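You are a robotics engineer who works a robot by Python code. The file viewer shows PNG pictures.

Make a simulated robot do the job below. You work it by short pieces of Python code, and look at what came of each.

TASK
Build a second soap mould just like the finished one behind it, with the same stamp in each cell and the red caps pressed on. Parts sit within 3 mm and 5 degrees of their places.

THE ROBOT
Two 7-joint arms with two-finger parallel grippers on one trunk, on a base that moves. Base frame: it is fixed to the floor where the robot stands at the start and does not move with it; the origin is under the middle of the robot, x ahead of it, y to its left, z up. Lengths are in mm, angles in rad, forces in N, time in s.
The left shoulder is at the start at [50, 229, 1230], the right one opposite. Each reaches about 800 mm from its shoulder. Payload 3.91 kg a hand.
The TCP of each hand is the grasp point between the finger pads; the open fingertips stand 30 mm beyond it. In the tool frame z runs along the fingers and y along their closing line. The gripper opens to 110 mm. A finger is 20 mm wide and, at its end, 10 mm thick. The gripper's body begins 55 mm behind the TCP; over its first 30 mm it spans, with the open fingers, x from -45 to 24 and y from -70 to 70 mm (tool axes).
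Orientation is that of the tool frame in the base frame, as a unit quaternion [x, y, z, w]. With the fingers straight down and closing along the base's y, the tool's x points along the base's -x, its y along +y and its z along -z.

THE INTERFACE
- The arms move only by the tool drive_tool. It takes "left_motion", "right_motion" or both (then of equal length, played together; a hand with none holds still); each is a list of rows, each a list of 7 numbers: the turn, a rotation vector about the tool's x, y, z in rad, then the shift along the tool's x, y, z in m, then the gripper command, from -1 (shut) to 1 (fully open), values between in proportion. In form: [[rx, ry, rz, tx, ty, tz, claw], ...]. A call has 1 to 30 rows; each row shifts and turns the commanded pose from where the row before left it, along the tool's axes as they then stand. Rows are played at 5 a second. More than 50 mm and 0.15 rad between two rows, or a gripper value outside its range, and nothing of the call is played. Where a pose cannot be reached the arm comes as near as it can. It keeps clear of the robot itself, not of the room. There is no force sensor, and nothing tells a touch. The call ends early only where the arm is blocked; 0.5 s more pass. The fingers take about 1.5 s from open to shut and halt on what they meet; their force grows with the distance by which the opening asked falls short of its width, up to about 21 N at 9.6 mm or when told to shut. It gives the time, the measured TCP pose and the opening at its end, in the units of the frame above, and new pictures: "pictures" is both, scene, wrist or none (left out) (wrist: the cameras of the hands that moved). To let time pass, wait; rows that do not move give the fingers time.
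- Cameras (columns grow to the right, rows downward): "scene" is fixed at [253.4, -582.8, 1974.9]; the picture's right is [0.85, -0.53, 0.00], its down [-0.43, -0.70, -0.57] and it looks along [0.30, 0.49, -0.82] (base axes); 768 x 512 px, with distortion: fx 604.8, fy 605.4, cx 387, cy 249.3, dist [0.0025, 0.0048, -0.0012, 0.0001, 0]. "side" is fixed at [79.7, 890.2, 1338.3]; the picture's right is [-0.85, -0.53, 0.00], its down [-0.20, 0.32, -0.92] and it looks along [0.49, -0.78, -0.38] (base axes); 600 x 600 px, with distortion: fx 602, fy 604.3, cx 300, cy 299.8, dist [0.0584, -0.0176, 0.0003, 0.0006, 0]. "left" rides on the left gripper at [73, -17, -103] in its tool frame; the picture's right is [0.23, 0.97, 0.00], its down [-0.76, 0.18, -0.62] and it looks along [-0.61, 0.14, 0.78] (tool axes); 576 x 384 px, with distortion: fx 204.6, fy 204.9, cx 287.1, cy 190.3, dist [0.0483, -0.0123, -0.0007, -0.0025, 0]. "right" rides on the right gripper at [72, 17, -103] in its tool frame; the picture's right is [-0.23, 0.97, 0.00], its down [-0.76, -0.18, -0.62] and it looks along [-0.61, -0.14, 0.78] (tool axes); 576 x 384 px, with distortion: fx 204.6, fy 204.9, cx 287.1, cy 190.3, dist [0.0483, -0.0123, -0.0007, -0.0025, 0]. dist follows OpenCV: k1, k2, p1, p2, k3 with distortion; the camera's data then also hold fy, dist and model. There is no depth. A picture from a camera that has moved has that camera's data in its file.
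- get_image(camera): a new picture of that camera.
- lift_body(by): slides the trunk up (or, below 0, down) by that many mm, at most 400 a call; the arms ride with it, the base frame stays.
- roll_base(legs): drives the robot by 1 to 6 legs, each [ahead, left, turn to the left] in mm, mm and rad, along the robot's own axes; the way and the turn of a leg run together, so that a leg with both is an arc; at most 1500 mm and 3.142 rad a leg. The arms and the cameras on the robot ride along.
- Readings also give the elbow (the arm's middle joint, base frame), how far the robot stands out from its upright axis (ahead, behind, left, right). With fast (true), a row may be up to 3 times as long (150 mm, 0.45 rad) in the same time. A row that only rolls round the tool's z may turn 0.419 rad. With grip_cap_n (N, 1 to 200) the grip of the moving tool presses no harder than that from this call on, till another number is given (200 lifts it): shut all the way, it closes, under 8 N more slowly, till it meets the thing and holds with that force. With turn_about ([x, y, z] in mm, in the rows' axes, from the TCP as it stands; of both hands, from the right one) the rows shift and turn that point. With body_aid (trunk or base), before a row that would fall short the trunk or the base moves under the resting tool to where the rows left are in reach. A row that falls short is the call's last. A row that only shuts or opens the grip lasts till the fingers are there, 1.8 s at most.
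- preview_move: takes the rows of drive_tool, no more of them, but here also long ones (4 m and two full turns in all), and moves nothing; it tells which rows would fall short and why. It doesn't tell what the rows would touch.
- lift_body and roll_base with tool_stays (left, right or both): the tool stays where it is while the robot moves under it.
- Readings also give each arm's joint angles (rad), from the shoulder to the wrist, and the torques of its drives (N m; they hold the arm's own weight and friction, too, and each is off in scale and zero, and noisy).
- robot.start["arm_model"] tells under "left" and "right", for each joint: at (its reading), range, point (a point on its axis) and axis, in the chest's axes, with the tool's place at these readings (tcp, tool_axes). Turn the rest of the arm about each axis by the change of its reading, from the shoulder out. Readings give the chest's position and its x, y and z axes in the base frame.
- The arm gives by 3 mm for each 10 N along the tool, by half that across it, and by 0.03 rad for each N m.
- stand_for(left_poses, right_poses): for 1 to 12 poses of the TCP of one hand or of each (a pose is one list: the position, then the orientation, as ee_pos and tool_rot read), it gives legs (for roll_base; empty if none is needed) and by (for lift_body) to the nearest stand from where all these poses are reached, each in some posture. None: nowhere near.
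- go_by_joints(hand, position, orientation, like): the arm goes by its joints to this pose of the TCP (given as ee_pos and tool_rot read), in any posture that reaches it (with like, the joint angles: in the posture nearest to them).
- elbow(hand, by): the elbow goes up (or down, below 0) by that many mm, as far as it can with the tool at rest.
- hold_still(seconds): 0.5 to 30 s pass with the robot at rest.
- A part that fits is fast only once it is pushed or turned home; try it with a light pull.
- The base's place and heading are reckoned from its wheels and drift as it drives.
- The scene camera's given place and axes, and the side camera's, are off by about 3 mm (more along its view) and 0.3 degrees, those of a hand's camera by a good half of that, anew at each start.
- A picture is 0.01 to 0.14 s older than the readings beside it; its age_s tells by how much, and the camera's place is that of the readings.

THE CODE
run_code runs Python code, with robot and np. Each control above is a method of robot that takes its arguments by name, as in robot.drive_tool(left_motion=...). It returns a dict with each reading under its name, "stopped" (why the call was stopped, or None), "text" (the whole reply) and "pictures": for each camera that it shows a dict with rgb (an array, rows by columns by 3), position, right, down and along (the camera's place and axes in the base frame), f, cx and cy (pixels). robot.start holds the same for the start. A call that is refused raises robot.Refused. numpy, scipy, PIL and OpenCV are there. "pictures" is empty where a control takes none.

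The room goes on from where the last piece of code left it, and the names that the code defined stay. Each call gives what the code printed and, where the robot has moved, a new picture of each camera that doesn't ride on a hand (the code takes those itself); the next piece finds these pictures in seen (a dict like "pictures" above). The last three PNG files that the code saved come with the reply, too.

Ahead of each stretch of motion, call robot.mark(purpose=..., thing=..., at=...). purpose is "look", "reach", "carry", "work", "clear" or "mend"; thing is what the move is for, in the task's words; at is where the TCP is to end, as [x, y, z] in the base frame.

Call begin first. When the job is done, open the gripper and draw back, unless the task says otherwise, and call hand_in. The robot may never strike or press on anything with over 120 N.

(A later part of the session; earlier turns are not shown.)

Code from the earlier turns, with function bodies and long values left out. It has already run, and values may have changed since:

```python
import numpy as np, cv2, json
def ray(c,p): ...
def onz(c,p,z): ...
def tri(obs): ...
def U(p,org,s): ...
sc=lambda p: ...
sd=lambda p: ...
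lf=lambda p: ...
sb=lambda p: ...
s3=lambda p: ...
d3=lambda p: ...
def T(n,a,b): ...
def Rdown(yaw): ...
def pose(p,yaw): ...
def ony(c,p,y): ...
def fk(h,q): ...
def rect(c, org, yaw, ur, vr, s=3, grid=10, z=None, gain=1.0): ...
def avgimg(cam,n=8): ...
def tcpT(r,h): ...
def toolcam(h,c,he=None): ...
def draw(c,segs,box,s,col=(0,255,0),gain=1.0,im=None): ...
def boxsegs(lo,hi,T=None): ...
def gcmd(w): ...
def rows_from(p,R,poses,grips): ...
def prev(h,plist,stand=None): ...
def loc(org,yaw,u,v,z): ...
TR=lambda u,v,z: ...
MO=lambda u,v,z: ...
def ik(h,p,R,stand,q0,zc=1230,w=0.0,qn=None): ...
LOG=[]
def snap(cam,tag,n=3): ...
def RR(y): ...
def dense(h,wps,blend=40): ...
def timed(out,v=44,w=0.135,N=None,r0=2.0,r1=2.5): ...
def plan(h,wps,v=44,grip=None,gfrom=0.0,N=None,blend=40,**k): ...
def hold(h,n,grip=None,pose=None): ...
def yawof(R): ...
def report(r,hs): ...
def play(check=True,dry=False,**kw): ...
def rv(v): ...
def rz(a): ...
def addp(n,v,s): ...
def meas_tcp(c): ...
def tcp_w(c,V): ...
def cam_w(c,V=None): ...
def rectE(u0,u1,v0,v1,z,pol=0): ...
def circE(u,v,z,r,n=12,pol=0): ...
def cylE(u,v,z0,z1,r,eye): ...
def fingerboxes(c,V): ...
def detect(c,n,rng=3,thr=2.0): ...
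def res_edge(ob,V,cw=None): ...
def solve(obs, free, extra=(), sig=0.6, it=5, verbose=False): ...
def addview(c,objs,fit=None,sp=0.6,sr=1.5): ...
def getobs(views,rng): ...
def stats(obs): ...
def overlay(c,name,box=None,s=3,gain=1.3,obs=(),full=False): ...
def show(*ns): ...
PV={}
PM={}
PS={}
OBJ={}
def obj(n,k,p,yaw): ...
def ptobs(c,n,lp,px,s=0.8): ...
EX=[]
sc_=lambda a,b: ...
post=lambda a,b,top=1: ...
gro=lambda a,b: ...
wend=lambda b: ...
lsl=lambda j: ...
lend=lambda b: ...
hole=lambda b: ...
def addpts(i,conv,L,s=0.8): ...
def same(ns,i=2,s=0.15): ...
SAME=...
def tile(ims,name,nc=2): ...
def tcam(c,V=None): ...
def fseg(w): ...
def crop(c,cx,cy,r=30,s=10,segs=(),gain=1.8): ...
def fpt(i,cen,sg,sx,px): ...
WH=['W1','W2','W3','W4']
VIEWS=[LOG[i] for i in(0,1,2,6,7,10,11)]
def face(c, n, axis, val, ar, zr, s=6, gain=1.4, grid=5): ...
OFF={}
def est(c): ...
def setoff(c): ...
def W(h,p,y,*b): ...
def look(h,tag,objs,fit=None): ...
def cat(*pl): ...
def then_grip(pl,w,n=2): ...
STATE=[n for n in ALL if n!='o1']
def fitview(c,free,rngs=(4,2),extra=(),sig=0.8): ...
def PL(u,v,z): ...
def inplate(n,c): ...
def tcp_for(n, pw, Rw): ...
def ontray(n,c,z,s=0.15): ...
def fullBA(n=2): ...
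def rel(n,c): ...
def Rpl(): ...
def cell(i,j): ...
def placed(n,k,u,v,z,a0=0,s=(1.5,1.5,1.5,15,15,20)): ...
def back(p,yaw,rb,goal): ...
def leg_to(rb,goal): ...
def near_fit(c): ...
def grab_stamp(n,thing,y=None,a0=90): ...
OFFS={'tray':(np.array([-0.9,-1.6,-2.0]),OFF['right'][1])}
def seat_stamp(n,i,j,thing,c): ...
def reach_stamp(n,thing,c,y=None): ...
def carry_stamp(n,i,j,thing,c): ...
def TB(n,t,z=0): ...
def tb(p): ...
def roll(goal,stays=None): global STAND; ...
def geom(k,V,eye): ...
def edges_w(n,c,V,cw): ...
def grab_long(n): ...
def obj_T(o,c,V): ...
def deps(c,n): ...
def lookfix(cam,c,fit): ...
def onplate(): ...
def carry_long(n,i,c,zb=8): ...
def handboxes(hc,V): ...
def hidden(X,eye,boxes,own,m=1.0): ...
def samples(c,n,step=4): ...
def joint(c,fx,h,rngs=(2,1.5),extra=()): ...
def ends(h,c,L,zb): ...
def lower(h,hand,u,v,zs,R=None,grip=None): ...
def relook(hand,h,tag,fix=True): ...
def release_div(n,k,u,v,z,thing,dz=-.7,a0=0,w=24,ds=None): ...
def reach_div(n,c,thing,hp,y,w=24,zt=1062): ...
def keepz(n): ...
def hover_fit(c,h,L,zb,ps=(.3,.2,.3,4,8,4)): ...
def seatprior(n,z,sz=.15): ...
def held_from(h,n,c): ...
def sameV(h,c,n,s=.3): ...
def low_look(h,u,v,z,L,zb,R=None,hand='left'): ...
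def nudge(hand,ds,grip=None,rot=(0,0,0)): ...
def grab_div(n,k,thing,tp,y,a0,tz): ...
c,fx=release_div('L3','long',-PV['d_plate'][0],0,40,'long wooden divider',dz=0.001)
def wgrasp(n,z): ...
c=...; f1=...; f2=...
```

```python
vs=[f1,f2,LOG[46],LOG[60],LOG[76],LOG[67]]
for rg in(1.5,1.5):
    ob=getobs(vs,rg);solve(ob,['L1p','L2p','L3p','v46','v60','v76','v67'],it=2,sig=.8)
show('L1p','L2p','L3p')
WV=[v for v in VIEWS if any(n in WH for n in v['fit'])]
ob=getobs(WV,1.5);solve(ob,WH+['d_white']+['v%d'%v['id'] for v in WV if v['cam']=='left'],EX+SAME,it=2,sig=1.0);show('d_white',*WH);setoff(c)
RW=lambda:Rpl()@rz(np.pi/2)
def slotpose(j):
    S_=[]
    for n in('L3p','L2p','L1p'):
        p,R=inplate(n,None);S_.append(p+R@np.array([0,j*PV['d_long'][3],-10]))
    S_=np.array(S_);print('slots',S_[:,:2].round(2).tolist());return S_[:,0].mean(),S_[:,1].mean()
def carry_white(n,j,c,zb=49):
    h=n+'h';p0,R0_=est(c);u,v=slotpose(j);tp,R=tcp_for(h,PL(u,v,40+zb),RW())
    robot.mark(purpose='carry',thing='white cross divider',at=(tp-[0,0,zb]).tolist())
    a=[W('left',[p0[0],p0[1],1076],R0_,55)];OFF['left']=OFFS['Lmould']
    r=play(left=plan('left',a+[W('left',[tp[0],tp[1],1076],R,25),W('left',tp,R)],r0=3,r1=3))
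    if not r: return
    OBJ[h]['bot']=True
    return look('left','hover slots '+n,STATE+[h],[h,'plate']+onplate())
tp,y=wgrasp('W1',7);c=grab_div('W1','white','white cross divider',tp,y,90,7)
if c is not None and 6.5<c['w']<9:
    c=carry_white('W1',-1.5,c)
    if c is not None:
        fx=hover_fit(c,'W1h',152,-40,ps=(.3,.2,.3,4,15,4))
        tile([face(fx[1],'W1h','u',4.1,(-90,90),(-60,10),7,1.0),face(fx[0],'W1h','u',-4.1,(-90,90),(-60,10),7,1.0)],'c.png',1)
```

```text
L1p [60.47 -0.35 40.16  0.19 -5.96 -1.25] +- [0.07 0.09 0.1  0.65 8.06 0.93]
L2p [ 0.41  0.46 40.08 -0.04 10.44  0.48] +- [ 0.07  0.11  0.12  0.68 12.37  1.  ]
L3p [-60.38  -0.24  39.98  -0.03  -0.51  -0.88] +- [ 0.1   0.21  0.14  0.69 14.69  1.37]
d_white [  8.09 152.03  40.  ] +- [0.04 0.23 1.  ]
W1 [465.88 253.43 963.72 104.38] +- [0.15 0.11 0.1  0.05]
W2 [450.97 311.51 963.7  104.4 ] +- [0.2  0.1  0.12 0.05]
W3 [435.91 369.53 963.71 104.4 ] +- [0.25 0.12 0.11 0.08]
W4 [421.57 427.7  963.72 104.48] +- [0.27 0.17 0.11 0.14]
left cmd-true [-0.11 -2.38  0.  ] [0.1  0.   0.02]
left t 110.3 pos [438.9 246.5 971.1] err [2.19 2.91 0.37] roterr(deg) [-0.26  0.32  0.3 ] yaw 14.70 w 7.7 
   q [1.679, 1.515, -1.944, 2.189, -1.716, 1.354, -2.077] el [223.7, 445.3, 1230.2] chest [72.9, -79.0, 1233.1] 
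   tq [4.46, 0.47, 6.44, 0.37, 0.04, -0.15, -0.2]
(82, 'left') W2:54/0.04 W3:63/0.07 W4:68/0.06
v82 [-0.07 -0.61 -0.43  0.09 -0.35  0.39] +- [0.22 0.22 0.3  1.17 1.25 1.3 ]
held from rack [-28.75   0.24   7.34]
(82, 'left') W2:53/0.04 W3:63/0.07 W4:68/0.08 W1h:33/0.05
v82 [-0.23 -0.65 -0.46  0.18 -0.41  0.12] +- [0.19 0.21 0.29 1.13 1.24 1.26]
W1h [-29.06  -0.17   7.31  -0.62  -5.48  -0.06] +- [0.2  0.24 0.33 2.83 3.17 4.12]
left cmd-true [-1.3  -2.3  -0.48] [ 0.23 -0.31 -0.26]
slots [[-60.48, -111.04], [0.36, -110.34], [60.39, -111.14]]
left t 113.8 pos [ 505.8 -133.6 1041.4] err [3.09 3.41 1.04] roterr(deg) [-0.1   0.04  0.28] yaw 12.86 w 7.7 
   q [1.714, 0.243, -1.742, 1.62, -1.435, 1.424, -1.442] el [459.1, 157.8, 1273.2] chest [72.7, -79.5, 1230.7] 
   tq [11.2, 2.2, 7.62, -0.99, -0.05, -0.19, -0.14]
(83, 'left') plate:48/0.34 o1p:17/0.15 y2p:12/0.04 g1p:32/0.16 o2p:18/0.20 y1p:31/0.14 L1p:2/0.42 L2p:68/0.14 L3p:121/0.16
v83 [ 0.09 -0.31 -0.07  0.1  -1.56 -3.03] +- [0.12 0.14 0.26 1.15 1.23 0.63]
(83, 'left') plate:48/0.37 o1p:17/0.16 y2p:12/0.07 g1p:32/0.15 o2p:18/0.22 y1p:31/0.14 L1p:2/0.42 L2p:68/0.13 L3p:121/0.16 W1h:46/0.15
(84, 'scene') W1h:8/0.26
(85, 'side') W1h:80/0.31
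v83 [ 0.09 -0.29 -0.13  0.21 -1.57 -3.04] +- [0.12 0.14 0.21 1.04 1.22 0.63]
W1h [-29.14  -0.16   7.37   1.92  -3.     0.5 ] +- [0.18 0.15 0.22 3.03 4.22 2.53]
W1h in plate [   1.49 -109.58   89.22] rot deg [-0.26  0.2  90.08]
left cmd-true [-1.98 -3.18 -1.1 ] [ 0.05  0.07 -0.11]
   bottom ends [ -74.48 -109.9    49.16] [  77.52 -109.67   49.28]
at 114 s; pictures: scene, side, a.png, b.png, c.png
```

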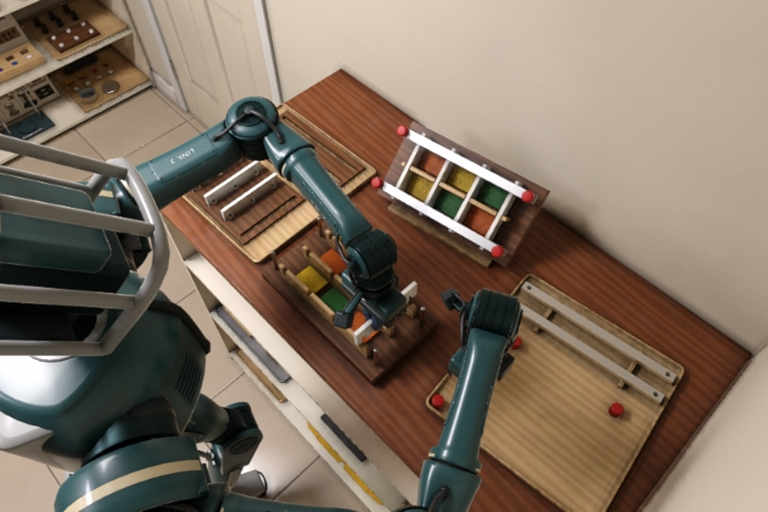

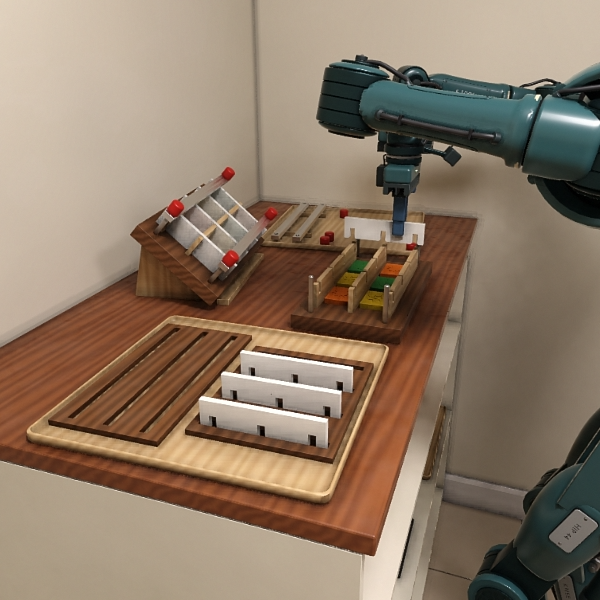

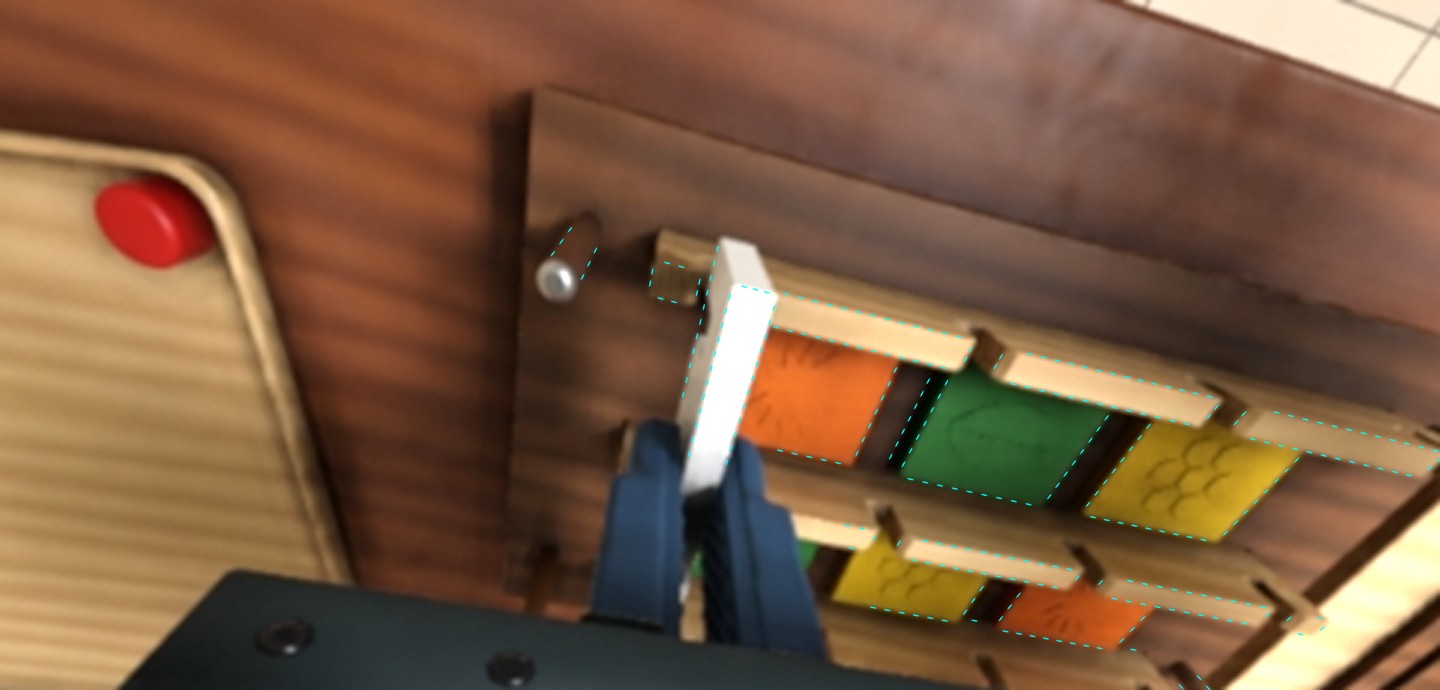

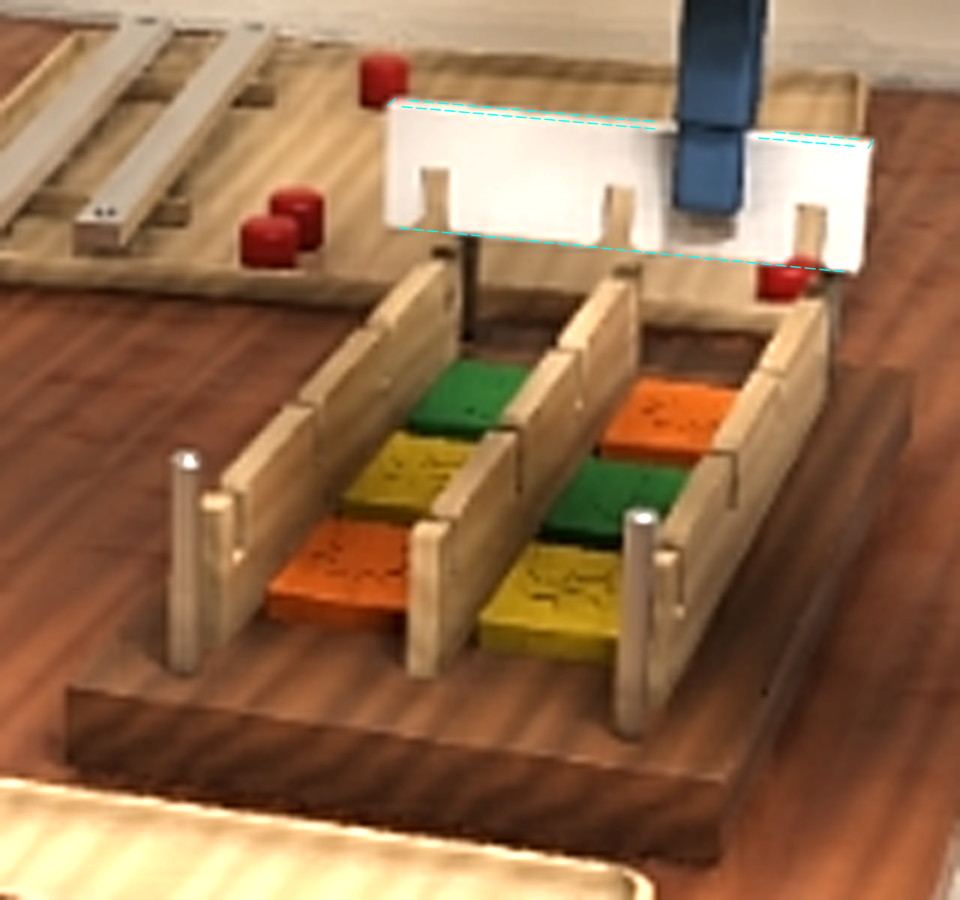

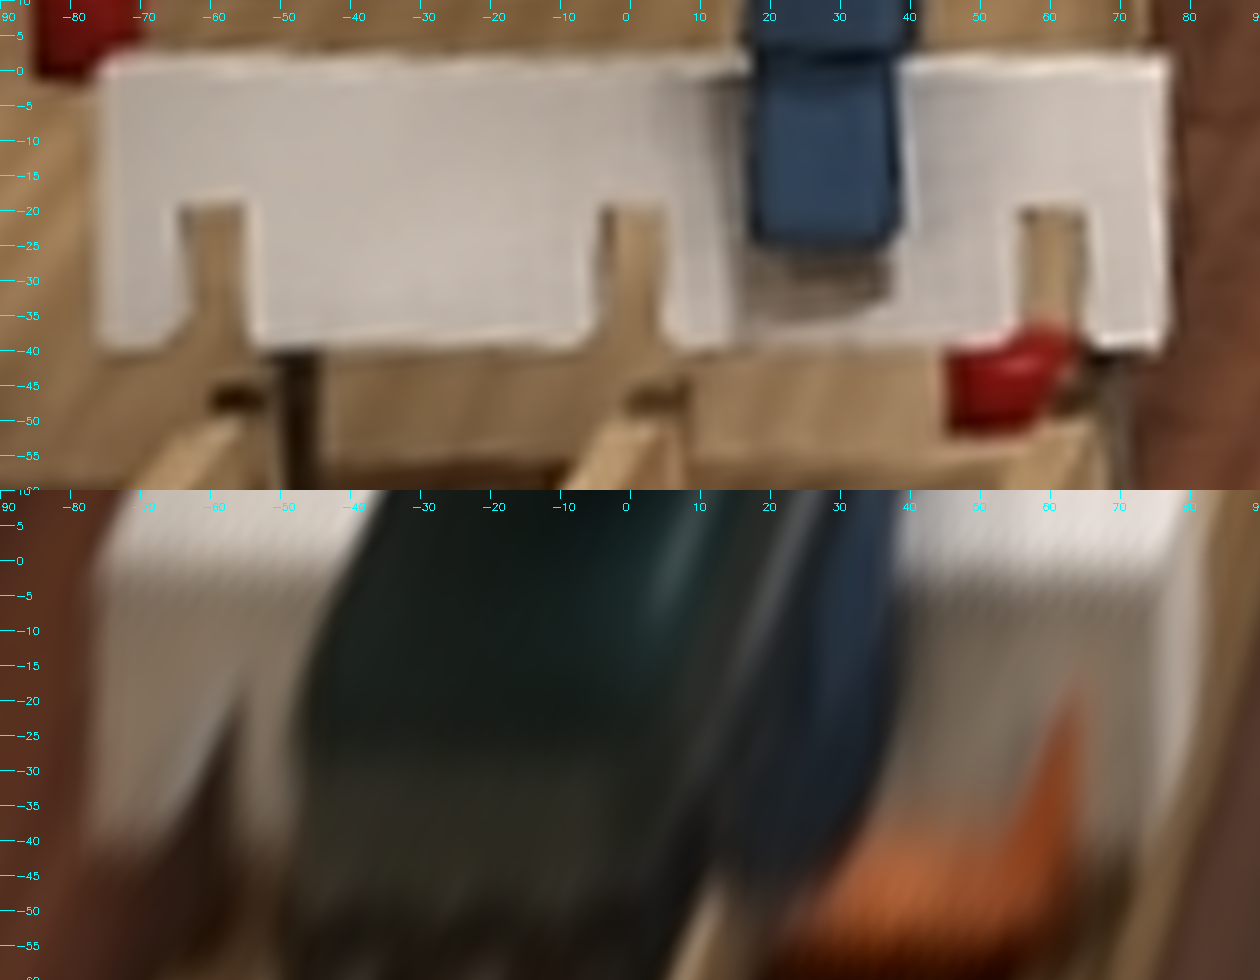

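```python
def seat_white(n,j,c):
    h=n+'h';u,v=slotpose(j);z0=inplate(h,c)[0][2]-40;OBJ[h]['bot']=False
    zs=[z0-5,35,27,21,15,9,4,0.6]
    r=lower(h,'left',u,v,[40+z for z in zs],RW())
    if not r: return None,None
    c,fx=relook('left',h,'in '+n);c['E']=ends(h,c,152,-40)
    overlay(c,'a.png',(100,0,540,230),3,gain=1.2);overlay(fx[1],'b.png',(280,200,440,350),6,gain=1.2);return c,fx
c,fx=seat_white('W1',-1.5,c)
```

```text
slots [[-60.48, -111.04], [0.36, -110.34], [60.39, -111.14]]
left t 115.7 pos [ 503.4 -134.5  993. ] err [1.77 4.03 1.24] roterr(deg) [-0.07  0.31  0.36] yaw 12.86 w 7.7 
   q [1.642, 0.222, -1.813, 1.6, -1.497, 1.344, -1.435] el [460.5, 150.0, 1250.7] chest [73.1, -79.2, 1232.4] 
   tq [11.08, 1.21, 7.78, -0.86, 0.08, -0.16, -0.14]
(86, 'left') W1h:32/0.10 plate:54/0.31 o1p:12/0.15 g1p:33/0.15 o2p:2/0.49 y1p:34/0.18 L1p:3/0.38 L2p:59/0.39 L3p:138/0.12
v86 [ 1.21 -0.48  0.12  0.42 -1.53 -1.95] +- [0.09 0.1  0.2  1.   1.29 0.6 ]
(86, 'left') W1h:32/0.07 plate:55/0.30 o1p:12/0.13 g1p:34/0.11 o2p:2/0.49 y1p:34/0.11 L1p:3/0.46 L2p:58/0.35 L3p:136/0.15
(88, 'side') W1h:37/0.17
v86 [ 1.18 -0.51  0.1   0.45 -1.71 -2.89] +- [0.08 0.1  0.18 0.93 1.26 0.56]
W1h [-29.14  -0.15   7.39  -0.37  -2.06  -0.44] +- [0.19 0.15 0.22 3.99 5.56 2.59]
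W1h in plate [  -0.55 -110.58   40.41] rot deg [ 0.41  0.11 90.12]
left cmd-true [-1.35 -3.26 -1.06] [ 0.05 -0.2  -0.18]
   bottom ends [ -76.77 -110.61    0.84] [  75.22 -110.28   -0.03]
at 116 s; pictures: scene, side, a.png, b.png
```

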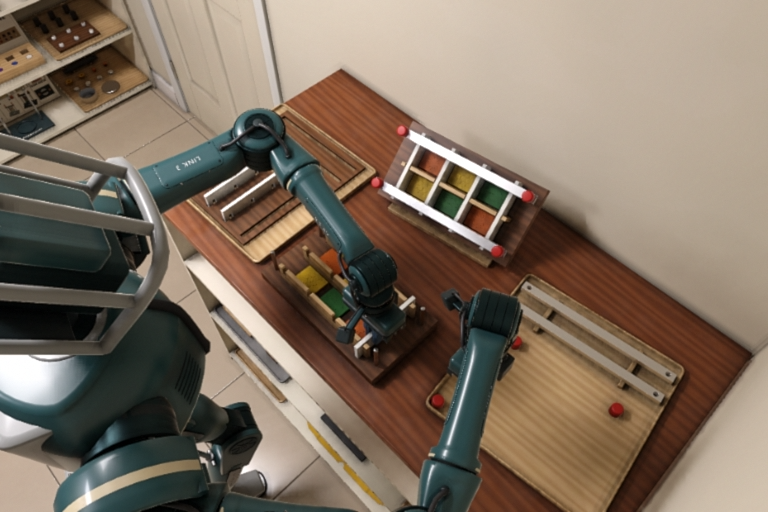

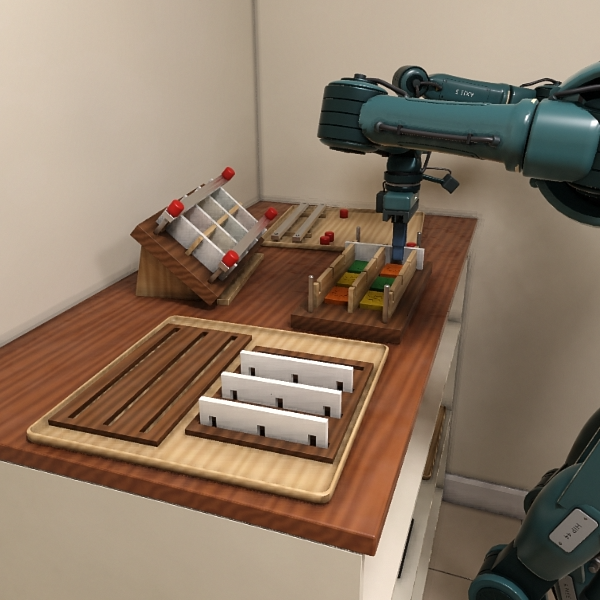

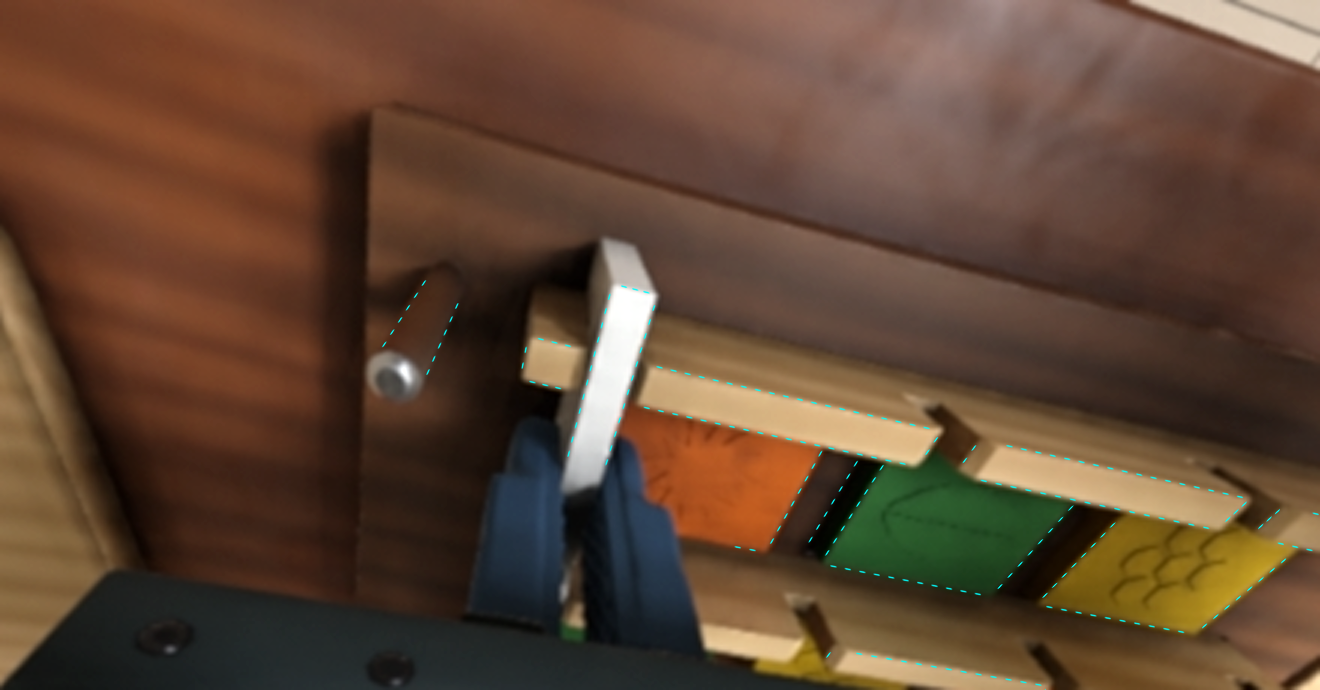

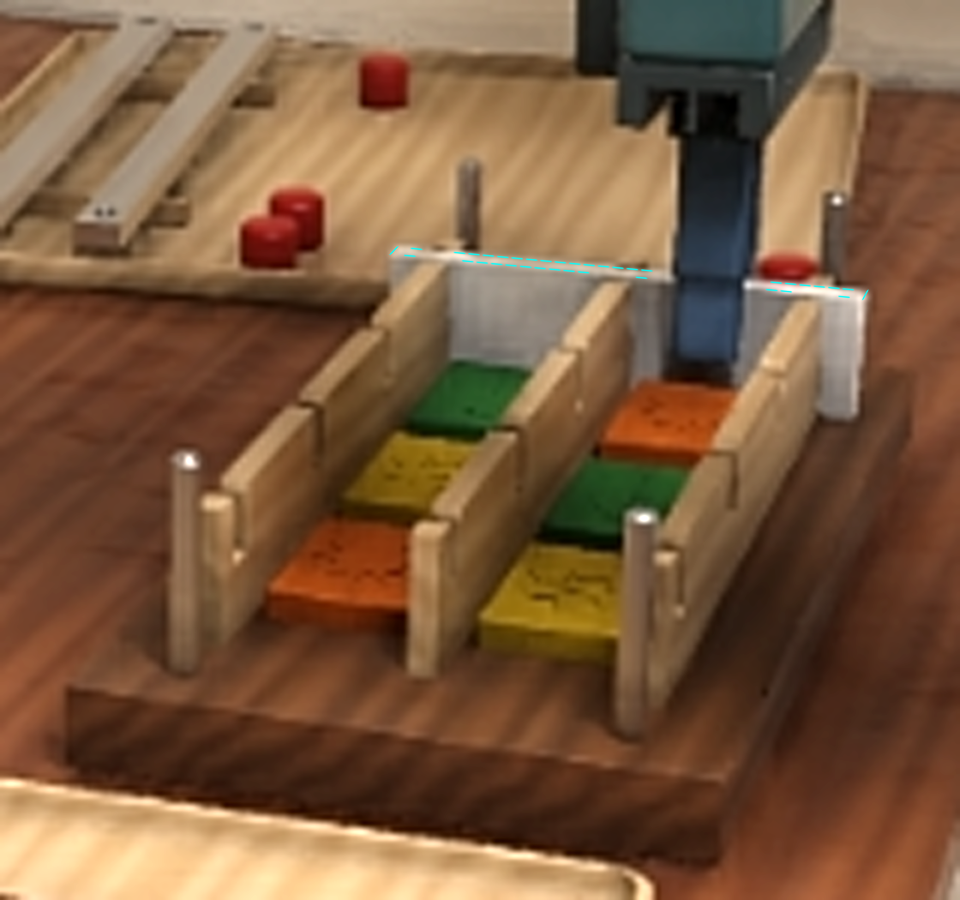

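```python
def finish_white(n,j,nxt):
    OFFS['Lmould']=OFF['left']
    c,fx=release_div(n,'white',0,j*PV['d_long'][3],40,'white cross divider',dz=-.3,a0=90,w=22)
    v=PV[n+'p']
    if abs(v[2]-40)>1.0 or abs(v[4])>15: print('NOT SEATED?');return c
    PM[n+'p'][2]=40;PS[n+'p']=np.array([.7,.7,.15,10,.7,5])
    if nxt:
        hp,y=wgrasp(nxt,52);c=reach_div(nxt,c,'white cross divider',hp,y,w=22)
        f1=lookfix('scene',c,[m for m in onplate() if OBJ[m]['k']!='stamp']);f2=lookfix('side',c,f1['fit'])
        ob=getobs([f1,f2],1.5)
        def near(m):
            v=PV[m].copy();return (lambda V:(V[m]-v)/np.array([.3,.3,.3,5,5,3])),[m]
        solve(ob,f1['fit'],[near(m) for m in f1['fit']],it=2,sig=.8);show(*f1['fit']);overlay(f1,'b.png',(260,200,450,390),5,gain=1.2)
    return c
c=finish_white('W1',-1.5,'W2')
```

```text
left t 116.4 pos [ 503.3 -134.6  993. ] err [1.67 3.93 1.54] roterr(deg) [-0.07  0.31  0.36] yaw 12.86 w 22.4 
   q [1.642, 0.22, -1.813, 1.6, -1.497, 1.344, -1.435] el [460.5, 150.0, 1250.7] chest [73.1, -79.2, 1232.4] 
   tq [10.89, 1.53, 7.69, -0.51, 0.03, -0.16, -0.15]
(89, 'left') plate:54/0.37 o1p:9/0.16 g1p:33/0.15 o2p:2/0.49 y1p:34/0.17 L1p:3/0.37 L2p:57/0.38 L3p:134/0.11
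v89 [ 1.23 -0.45  0.1   0.56 -1.3  -1.67] +- [0.09 0.1  0.21 1.01 1.31 0.61]
(89, 'left') plate:54/0.25 o1p:9/0.08 g1p:34/0.08 o2p:2/0.47 y1p:34/0.13 L1p:3/0.48 L2p:56/0.34 L3p:135/0.15 W1p:51/0.07
(91, 'side') W1p:35/0.16
W1p [  -0.64 -110.41   39.81   -3.75    2.23    3.74] +- [ 0.25  0.23  0.28 14.53  5.64  3.93]
left cmd-true [-1.3  -3.14 -1.44] [ 0.06 -0.21 -0.19]
left t 119.8 pos [ 421.9  305.2 1015. ] err [ 0.24  3.6  -0.8 ] roterr(deg) [-0.15  0.32 -0.05] yaw 14.36 w 22.4 
   q [1.738, 1.719, -1.82, 2.175, -1.635, 1.52, -2.309] el [163.3, 452.1, 1226.1] chest [73.0, -79.1, 1232.3] 
   tq [3.15, -0.29, 7.11, 0.33, -0.04, -0.19, -0.13]
(92, 'left') W2:51/0.07 W3:42/0.11 W4:62/0.05 fing:27/0.15
v92 [ 0.78 -0.48  0.11  0.26 -0.33 -0.12] +- [0.26 0.22 0.35 1.38 1.41 1.27]
W2 [450.95 311.58 963.7  104.39] +- [0.29 0.21 0.1  0.11]
left cmd-true [-0.21 -2.84  0.71] [ 0.15 -0.32  0.09]
L1p [59.94 -0.22 40.    0.05 -5.54 -1.37] +- [0.17 0.26 0.13 0.69 4.74 1.78]
L2p [-0.07  0.41 39.98  0.05  9.2  -1.03] +- [0.16 0.26 0.13 0.69 4.74 1.62]
L3p [-60.45  -0.16  39.99  -0.01  -0.59  -0.18] +- [0.16 0.26 0.13 0.69 4.74 1.66]
W1p [  -0.56 -110.55   39.95   -2.85    0.03    3.12] +- [0.27 0.18 0.13 4.47 0.69 2.36]
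at 120 s; pictures: scene, side, a.png, b.png
```

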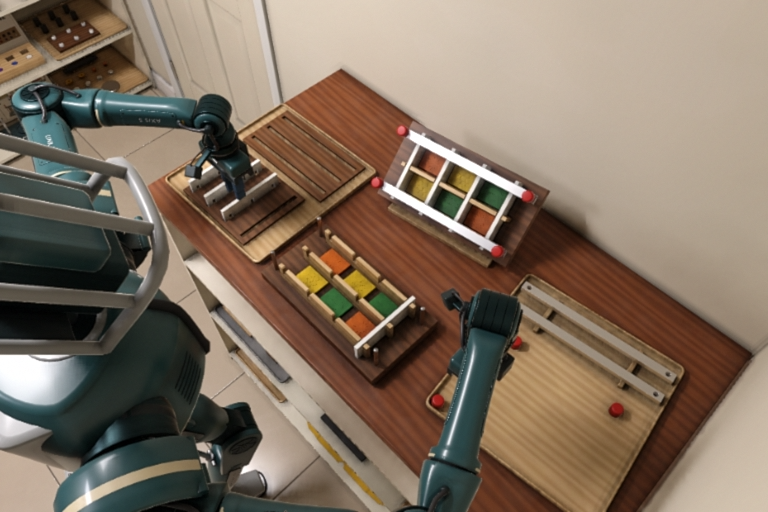

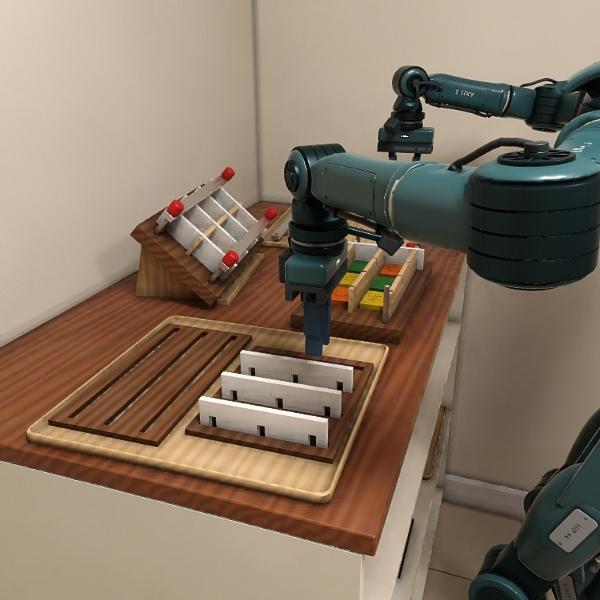

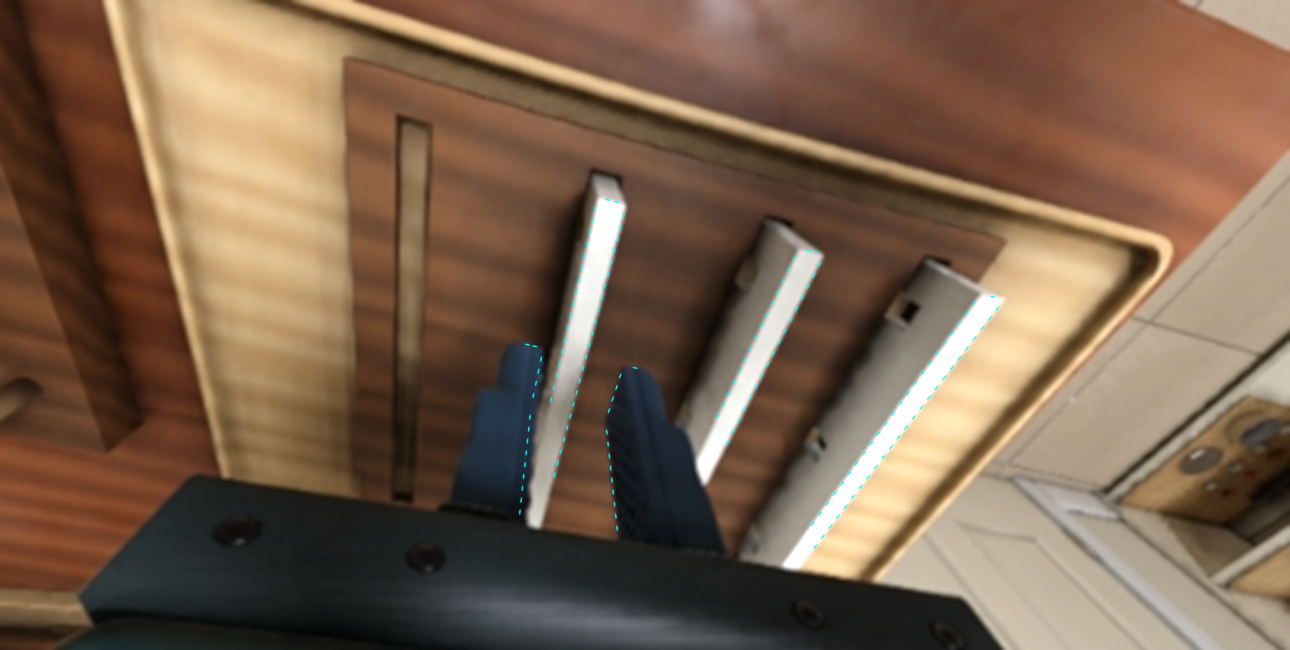

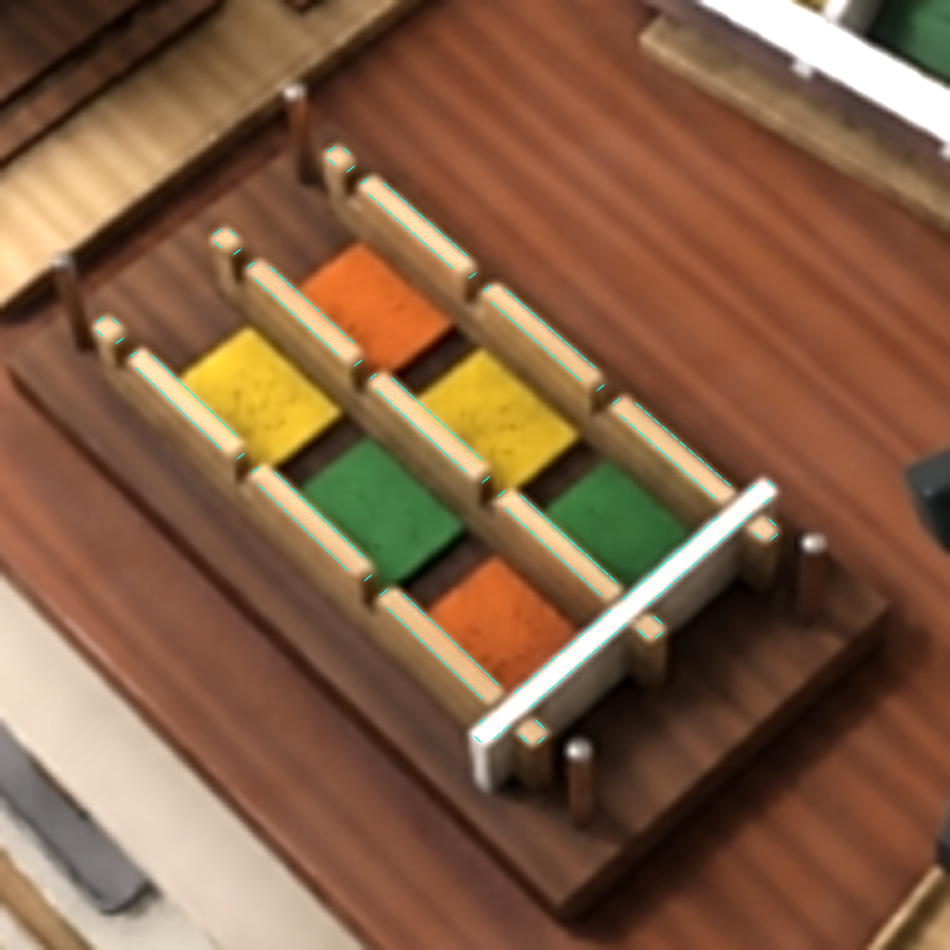

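```python
def white_to_hover(n,j):
    tp,y=wgrasp(n,7);c=grab_div(n,'white','white cross divider',tp,y,90,7)
    if c is None or not 6.5<c['w']<9: return c
    c=carry_white(n,j,c)
    if c is not None: hover_fit(c,n+'h',152,-40,ps=(.3,.2,.3,4,15,4))
    return c
c=white_to_hover('W2',-.5)
```

```text
left t 122.0 pos [421.7 304.9 970.1] err [ 0.01  3.62 -1.31] roterr(deg) [-0.49  0.27  0.22] yaw 14.70 w 7.3 
   q [1.642, 1.703, -1.878, 2.159, -1.707, 1.377, -2.293] el [164.2, 452.4, 1218.7] chest [71.9, -78.4, 1228.0] 
   tq [3.26, 0.82, 6.88, 0.36, 0.01, -0.09, -0.15]
(95, 'left') W3:50/0.08 W4:61/0.09
v95 [ 0.42 -0.27  0.23  0.55 -0.18  0.09] +- [0.21 0.23 0.3  1.35 1.38 1.33]
held from rack [-30.63  -0.27   6.77]
(95, 'left') W3:49/0.07 W4:61/0.09 W2h:30/0.07
v95 [ 0.32 -0.29  0.19  0.82 -0.14 -0.12] +- [0.19 0.23 0.29 1.31 1.37 1.29]
W2h [-30.82  -0.16   6.73  -3.98  -0.62  -0.12] +- [0.21 0.25 0.33 2.88 3.22 4.2 ]
left cmd-true [ 0.52 -2.76  0.96] [ 0.44 -0.29 -0.27]
slots [[-60.45, -37.1], [-0.2, -36.52], [59.95, -37.15]]
left t 125.5 pos [ 485.7  -65.2 1041. ] err [1.52 1.64 1.52] roterr(deg) [0.08 0.09 0.24] yaw 12.63 w 7.3 
   q [1.672, 0.482, -1.691, 1.874, -1.508, 1.471, -1.415] el [446.0, 235.1, 1260.8] chest [73.0, -78.4, 1232.4] 
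   tq [10.4, 1.48, 7.71, -0.83, 0.02, -0.13, -0.15]
(96, 'left') plate:64/0.39 o1p:30/0.46 g2p:6/0.20 g1p:17/0.10 o2p:8/0.28 y1p:32/0.10 L2p:71/0.15 L3p:125/0.12 W1p:76/0.17
v96 [ 0.84  0.59 -0.29 -0.75 -1.12 -0.85] +- [0.1  0.13 0.14 1.17 1.25 0.51]
(96, 'left') plate:63/0.42 o1p:30/0.46 g2p:6/0.22 g1p:17/0.11 o2p:8/0.25 y1p:32/0.12 L2p:71/0.16 L3p:125/0.13 W1p:76/0.17 W2h:44/0.21
(97, 'scene') W2h:13/0.28
(98, 'side') W2h:84/0.17
v96 [ 0.85  0.57 -0.33 -0.59 -1.06 -0.79] +- [0.1  0.12 0.13 1.13 1.24 0.51]
W2h [-30.89  -0.17   6.81  -0.45   2.2    0.29] +- [0.18 0.15 0.17 3.09 3.79 2.53]
W2h in plate [  0.11 -37.37  89.05] rot deg [-0.18  0.12 90.  ]
left cmd-true [-1.69 -2.87 -1.09] [-0.   -0.02 -0.21]
   bottom ends [-75.87 -37.51  49.  ] [ 76.13 -37.5   49.09]
at 125 s; pictures: scene, side, c.png, a.png, b.png
```

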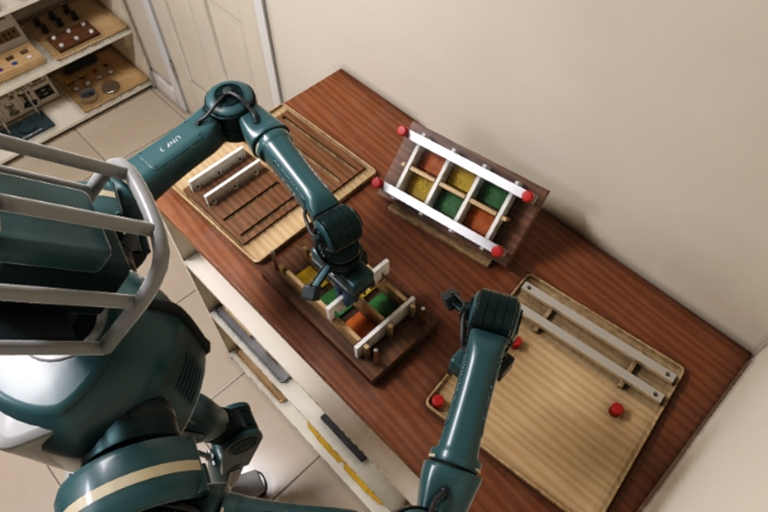

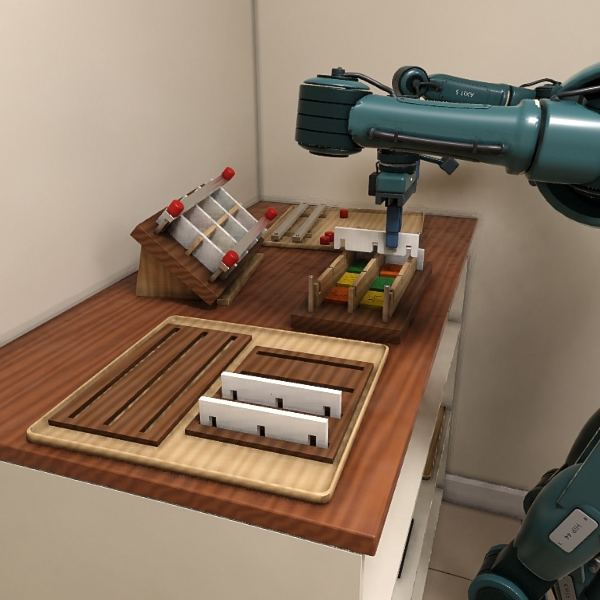

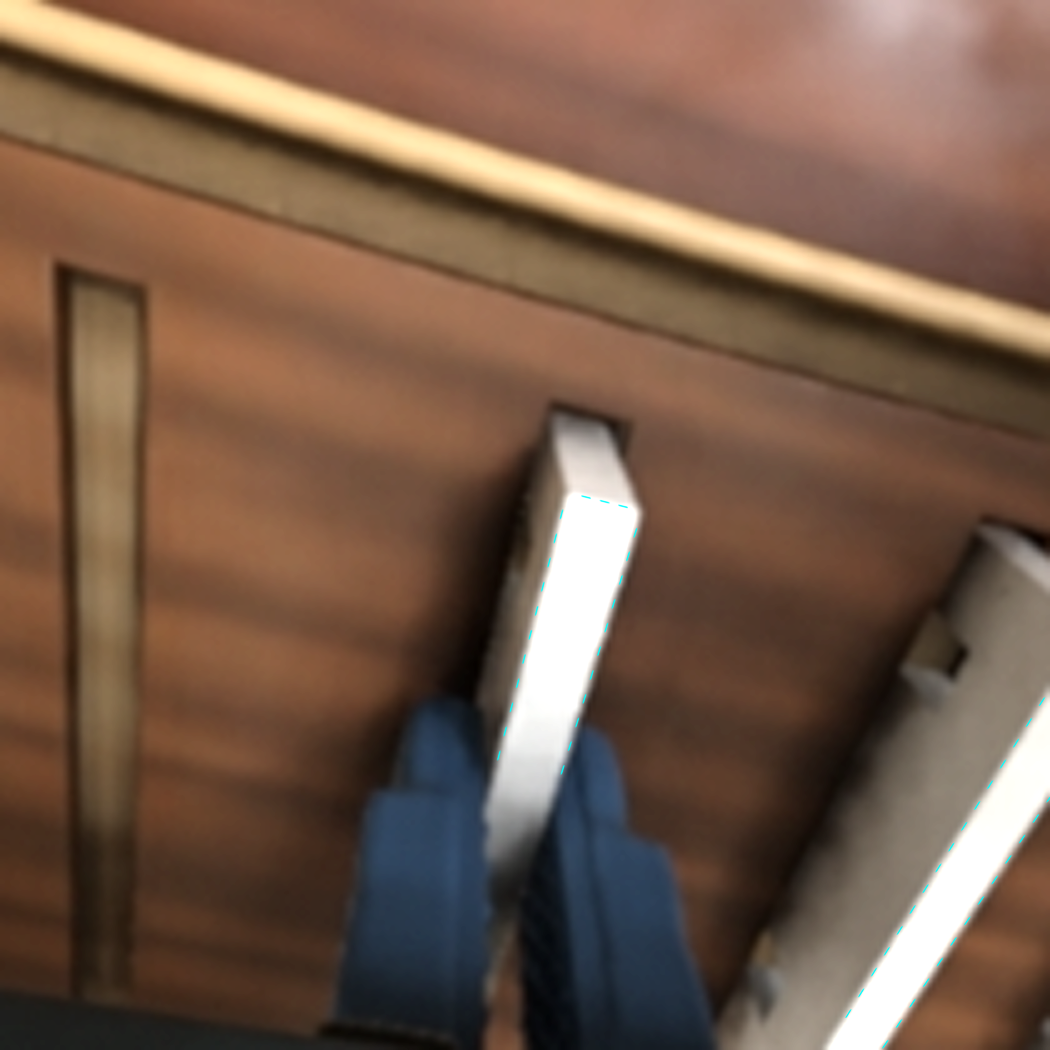

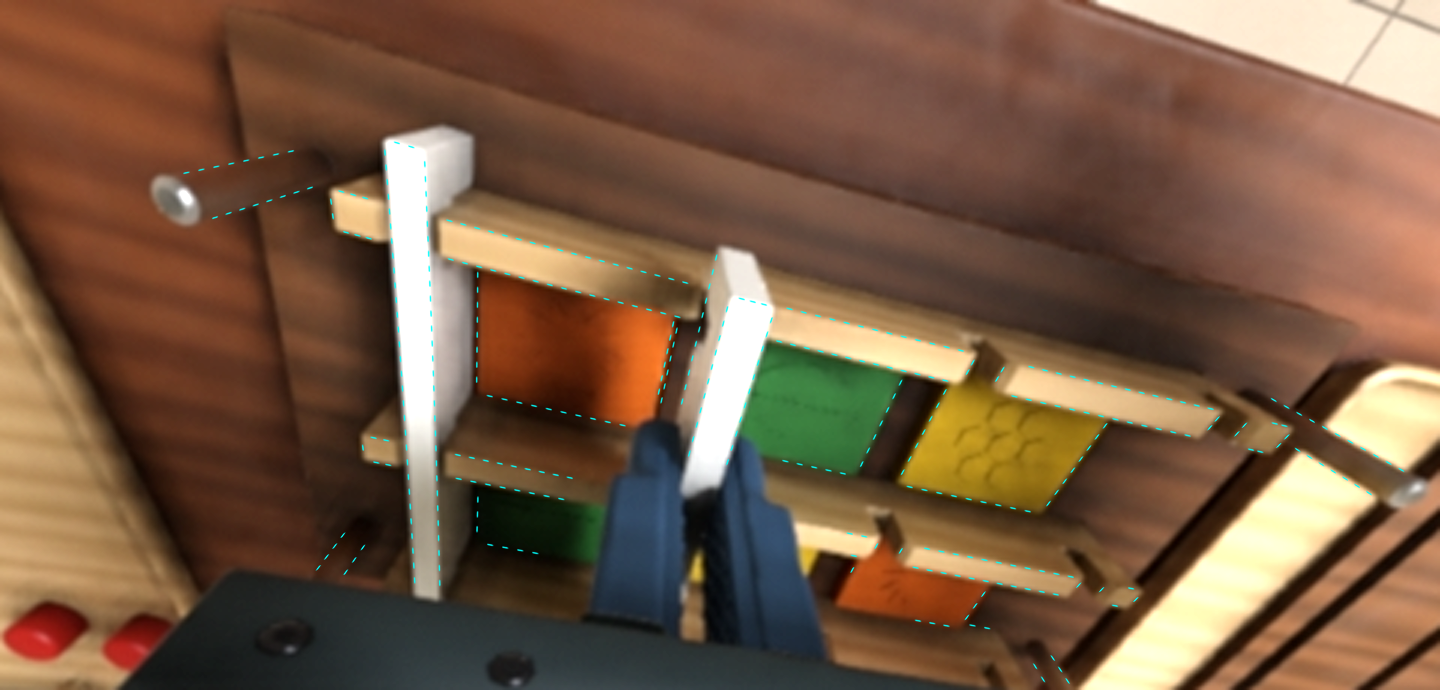

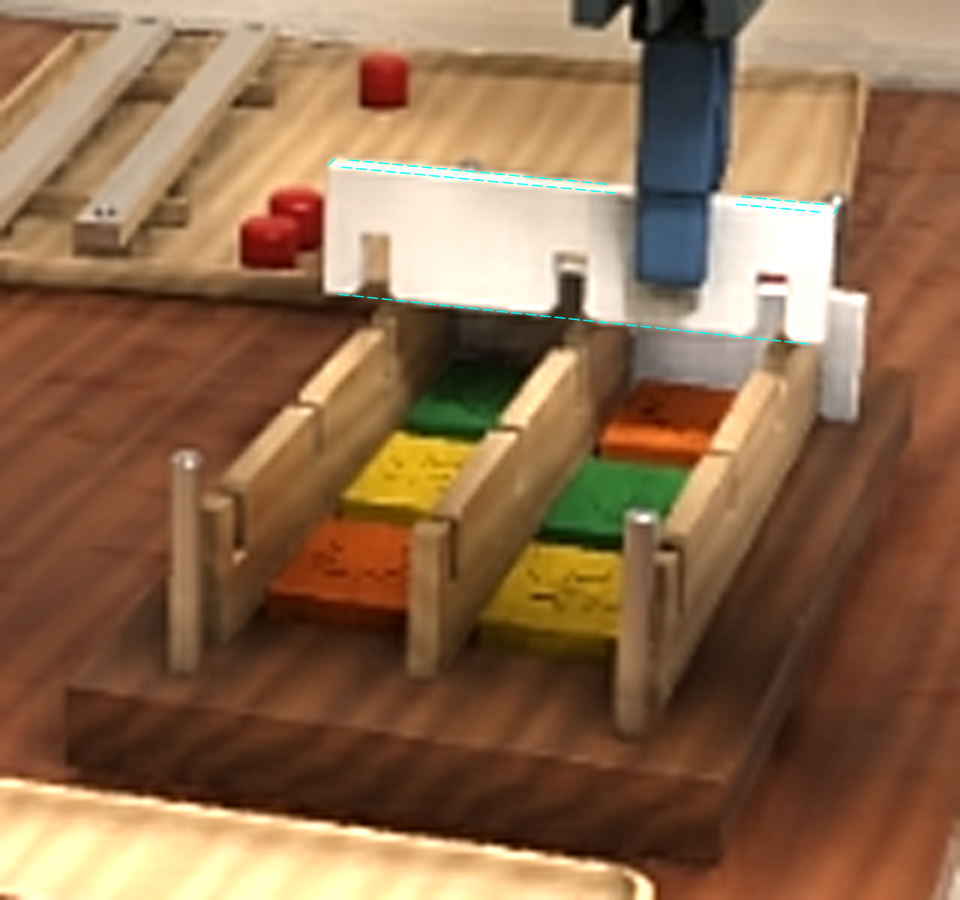

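```python
c,fx=seat_white('W2',-.5,c)
if c is not None and max(e[2] for e in c['E'])<2.0: c=finish_white('W2',-.5,'W3')
```

```text
slots [[-60.45, -37.1], [-0.2, -36.52], [59.95, -37.15]]
left t 127.6 pos [485.5 -63.7 992.6] err [1.74 2.8  1.55] roterr(deg) [-0.11  0.13  0.24] yaw 12.63 w 7.3 
   q [1.587, 0.473, -1.751, 1.862, -1.609, 1.4, -1.408] el [447.3, 231.5, 1232.0] chest [73.0, -78.4, 1232.4] 
   tq [10.26, 1.8, 7.35, 0.23, -0.11, -0.24, -0.13]
(99, 'left') W2h:30/0.10 plate:53/0.39 o1p:17/1.26 g1p:12/0.11 y1p:33/0.18 L2p:45/0.24 L3p:183/0.14 W1p:72/0.11
v99 [ 0.28 -0.32  0.32 -0.26 -1.61 -0.43] +- [0.06 0.08 0.1  1.04 1.18 0.47]
(99, 'left') W2h:30/0.06 plate:52/0.52 o1p:17/0.62 g1p:12/0.05 y1p:33/0.14 L2p:46/0.20 L3p:180/0.15 W1p:72/0.15
(101, 'side') W2h:42/0.16
v99 [ 0.28 -0.35  0.35 -0.49 -1.9  -0.45] +- [0.06 0.08 0.09 1.02 1.15 0.48]
W2h [-30.88  -0.18   6.67  -3.69   1.23  -0.49] +- [0.19 0.16 0.2  3.99 4.96 2.57]
W2h in plate [ -0.32 -36.84  40.5 ] rot deg [-0.05 -0.06 90.02]
left cmd-true [-1.59 -2.98 -0.84] [ 0.17  0.03 -0.18]
   bottom ends [-76.27 -36.85   0.42] [ 75.73 -36.81   0.59]
left t 128.2 pos [485.4 -65.  990.7] err [ 1.64  1.5  -0.05] roterr(deg) [-0.11  0.13  0.36] yaw 12.74 w 22.4 
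   q [1.587, 0.471, -1.749, 1.862, -1.609, 1.4, -1.407] el [448.0, 232.2, 1232.8] chest [73.0, -78.4, 1232.4] 
   tq [10.37, 0.95, 7.7, -0.1, 0.03, -0.12, -0.17]
(102, 'left') plate:56/0.57 o1p:17/1.25 g1p:9/0.04 y1p:32/0.17 L2p:35/0.34 L3p:182/0.11 W1p:69/0.12
v102 [ 0.58 -0.11  0.59 -0.36 -1.16 -0.9 ] +- [0.06 0.08 0.11 1.07 1.24 0.5 ]
(102, 'left') plate:53/0.64 o1p:18/0.66 g1p:9/0.06 y1p:33/0.14 L2p:33/0.19 L3p:178/0.12 W1p:69/0.14 W2p:48/0.11
(104, 'side') W2p:34/0.09
W2p [ -0.23 -36.73  39.84  -2.11   0.74   1.61] +- [ 0.26  0.24  0.27 14.51  5.87  4.1 ]
left cmd-true [-1.06 -2.24 -0.94] [ 0.15 -0.07 -0.22]
left t 131.9 pos [ 407.7  361.9 1018. ] err [1.06 2.67 1.58] roterr(deg) [-0.39  0.4  -0.13] yaw 14.36 w 22.4 
   q [1.635, 1.855, -1.677, 2.105, -1.607, 1.539, -2.519] el [120.4, 451.9, 1216.7] chest [73.0, -78.4, 1223.5] 
   tq [2.32, 0.94, 7.04, 0.03, 0.04, -0.17, -0.11]
(105, 'left') W3:52/0.08 W4:41/0.08 fing:27/0.13
v105 [-0.02 -0.59 -0.2  -0.17 -0.15  0.35] +- [0.3  0.28 0.49 1.47 1.48 1.37]
W3 [436.1  369.68 963.71 104.37] +- [0.31 0.22 0.1  0.11]
left cmd-true [ 0.41 -1.62 -1.2 ] [ 0.38 -0.33  0.14]
L1p [59.78 -0.14 39.99  0.04 -5.19 -1.39] +- [0.17 0.26 0.13 0.69 4.74 1.77]
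L2p [-0.21  0.33 39.98  0.01  8.07 -1.22] +- [0.16 0.26 0.13 0.69 4.74 1.67]
L3p [-60.36  -0.12  40.    -0.01  -0.68   0.36] +- [0.16 0.26 0.13 0.69 4.74 1.65]
W1p [  -0.5  -110.61   39.99   -2.14   -0.01    2.69] +- [0.27 0.18 0.13 4.47 0.69 2.36]
W2p [ -0.2  -36.88  39.96  -1.52   0.01   1.35] +- [0.27 0.19 0.13 4.47 0.69 2.42]
at 132 s; pictures: scene, side, a.png, b.png
```

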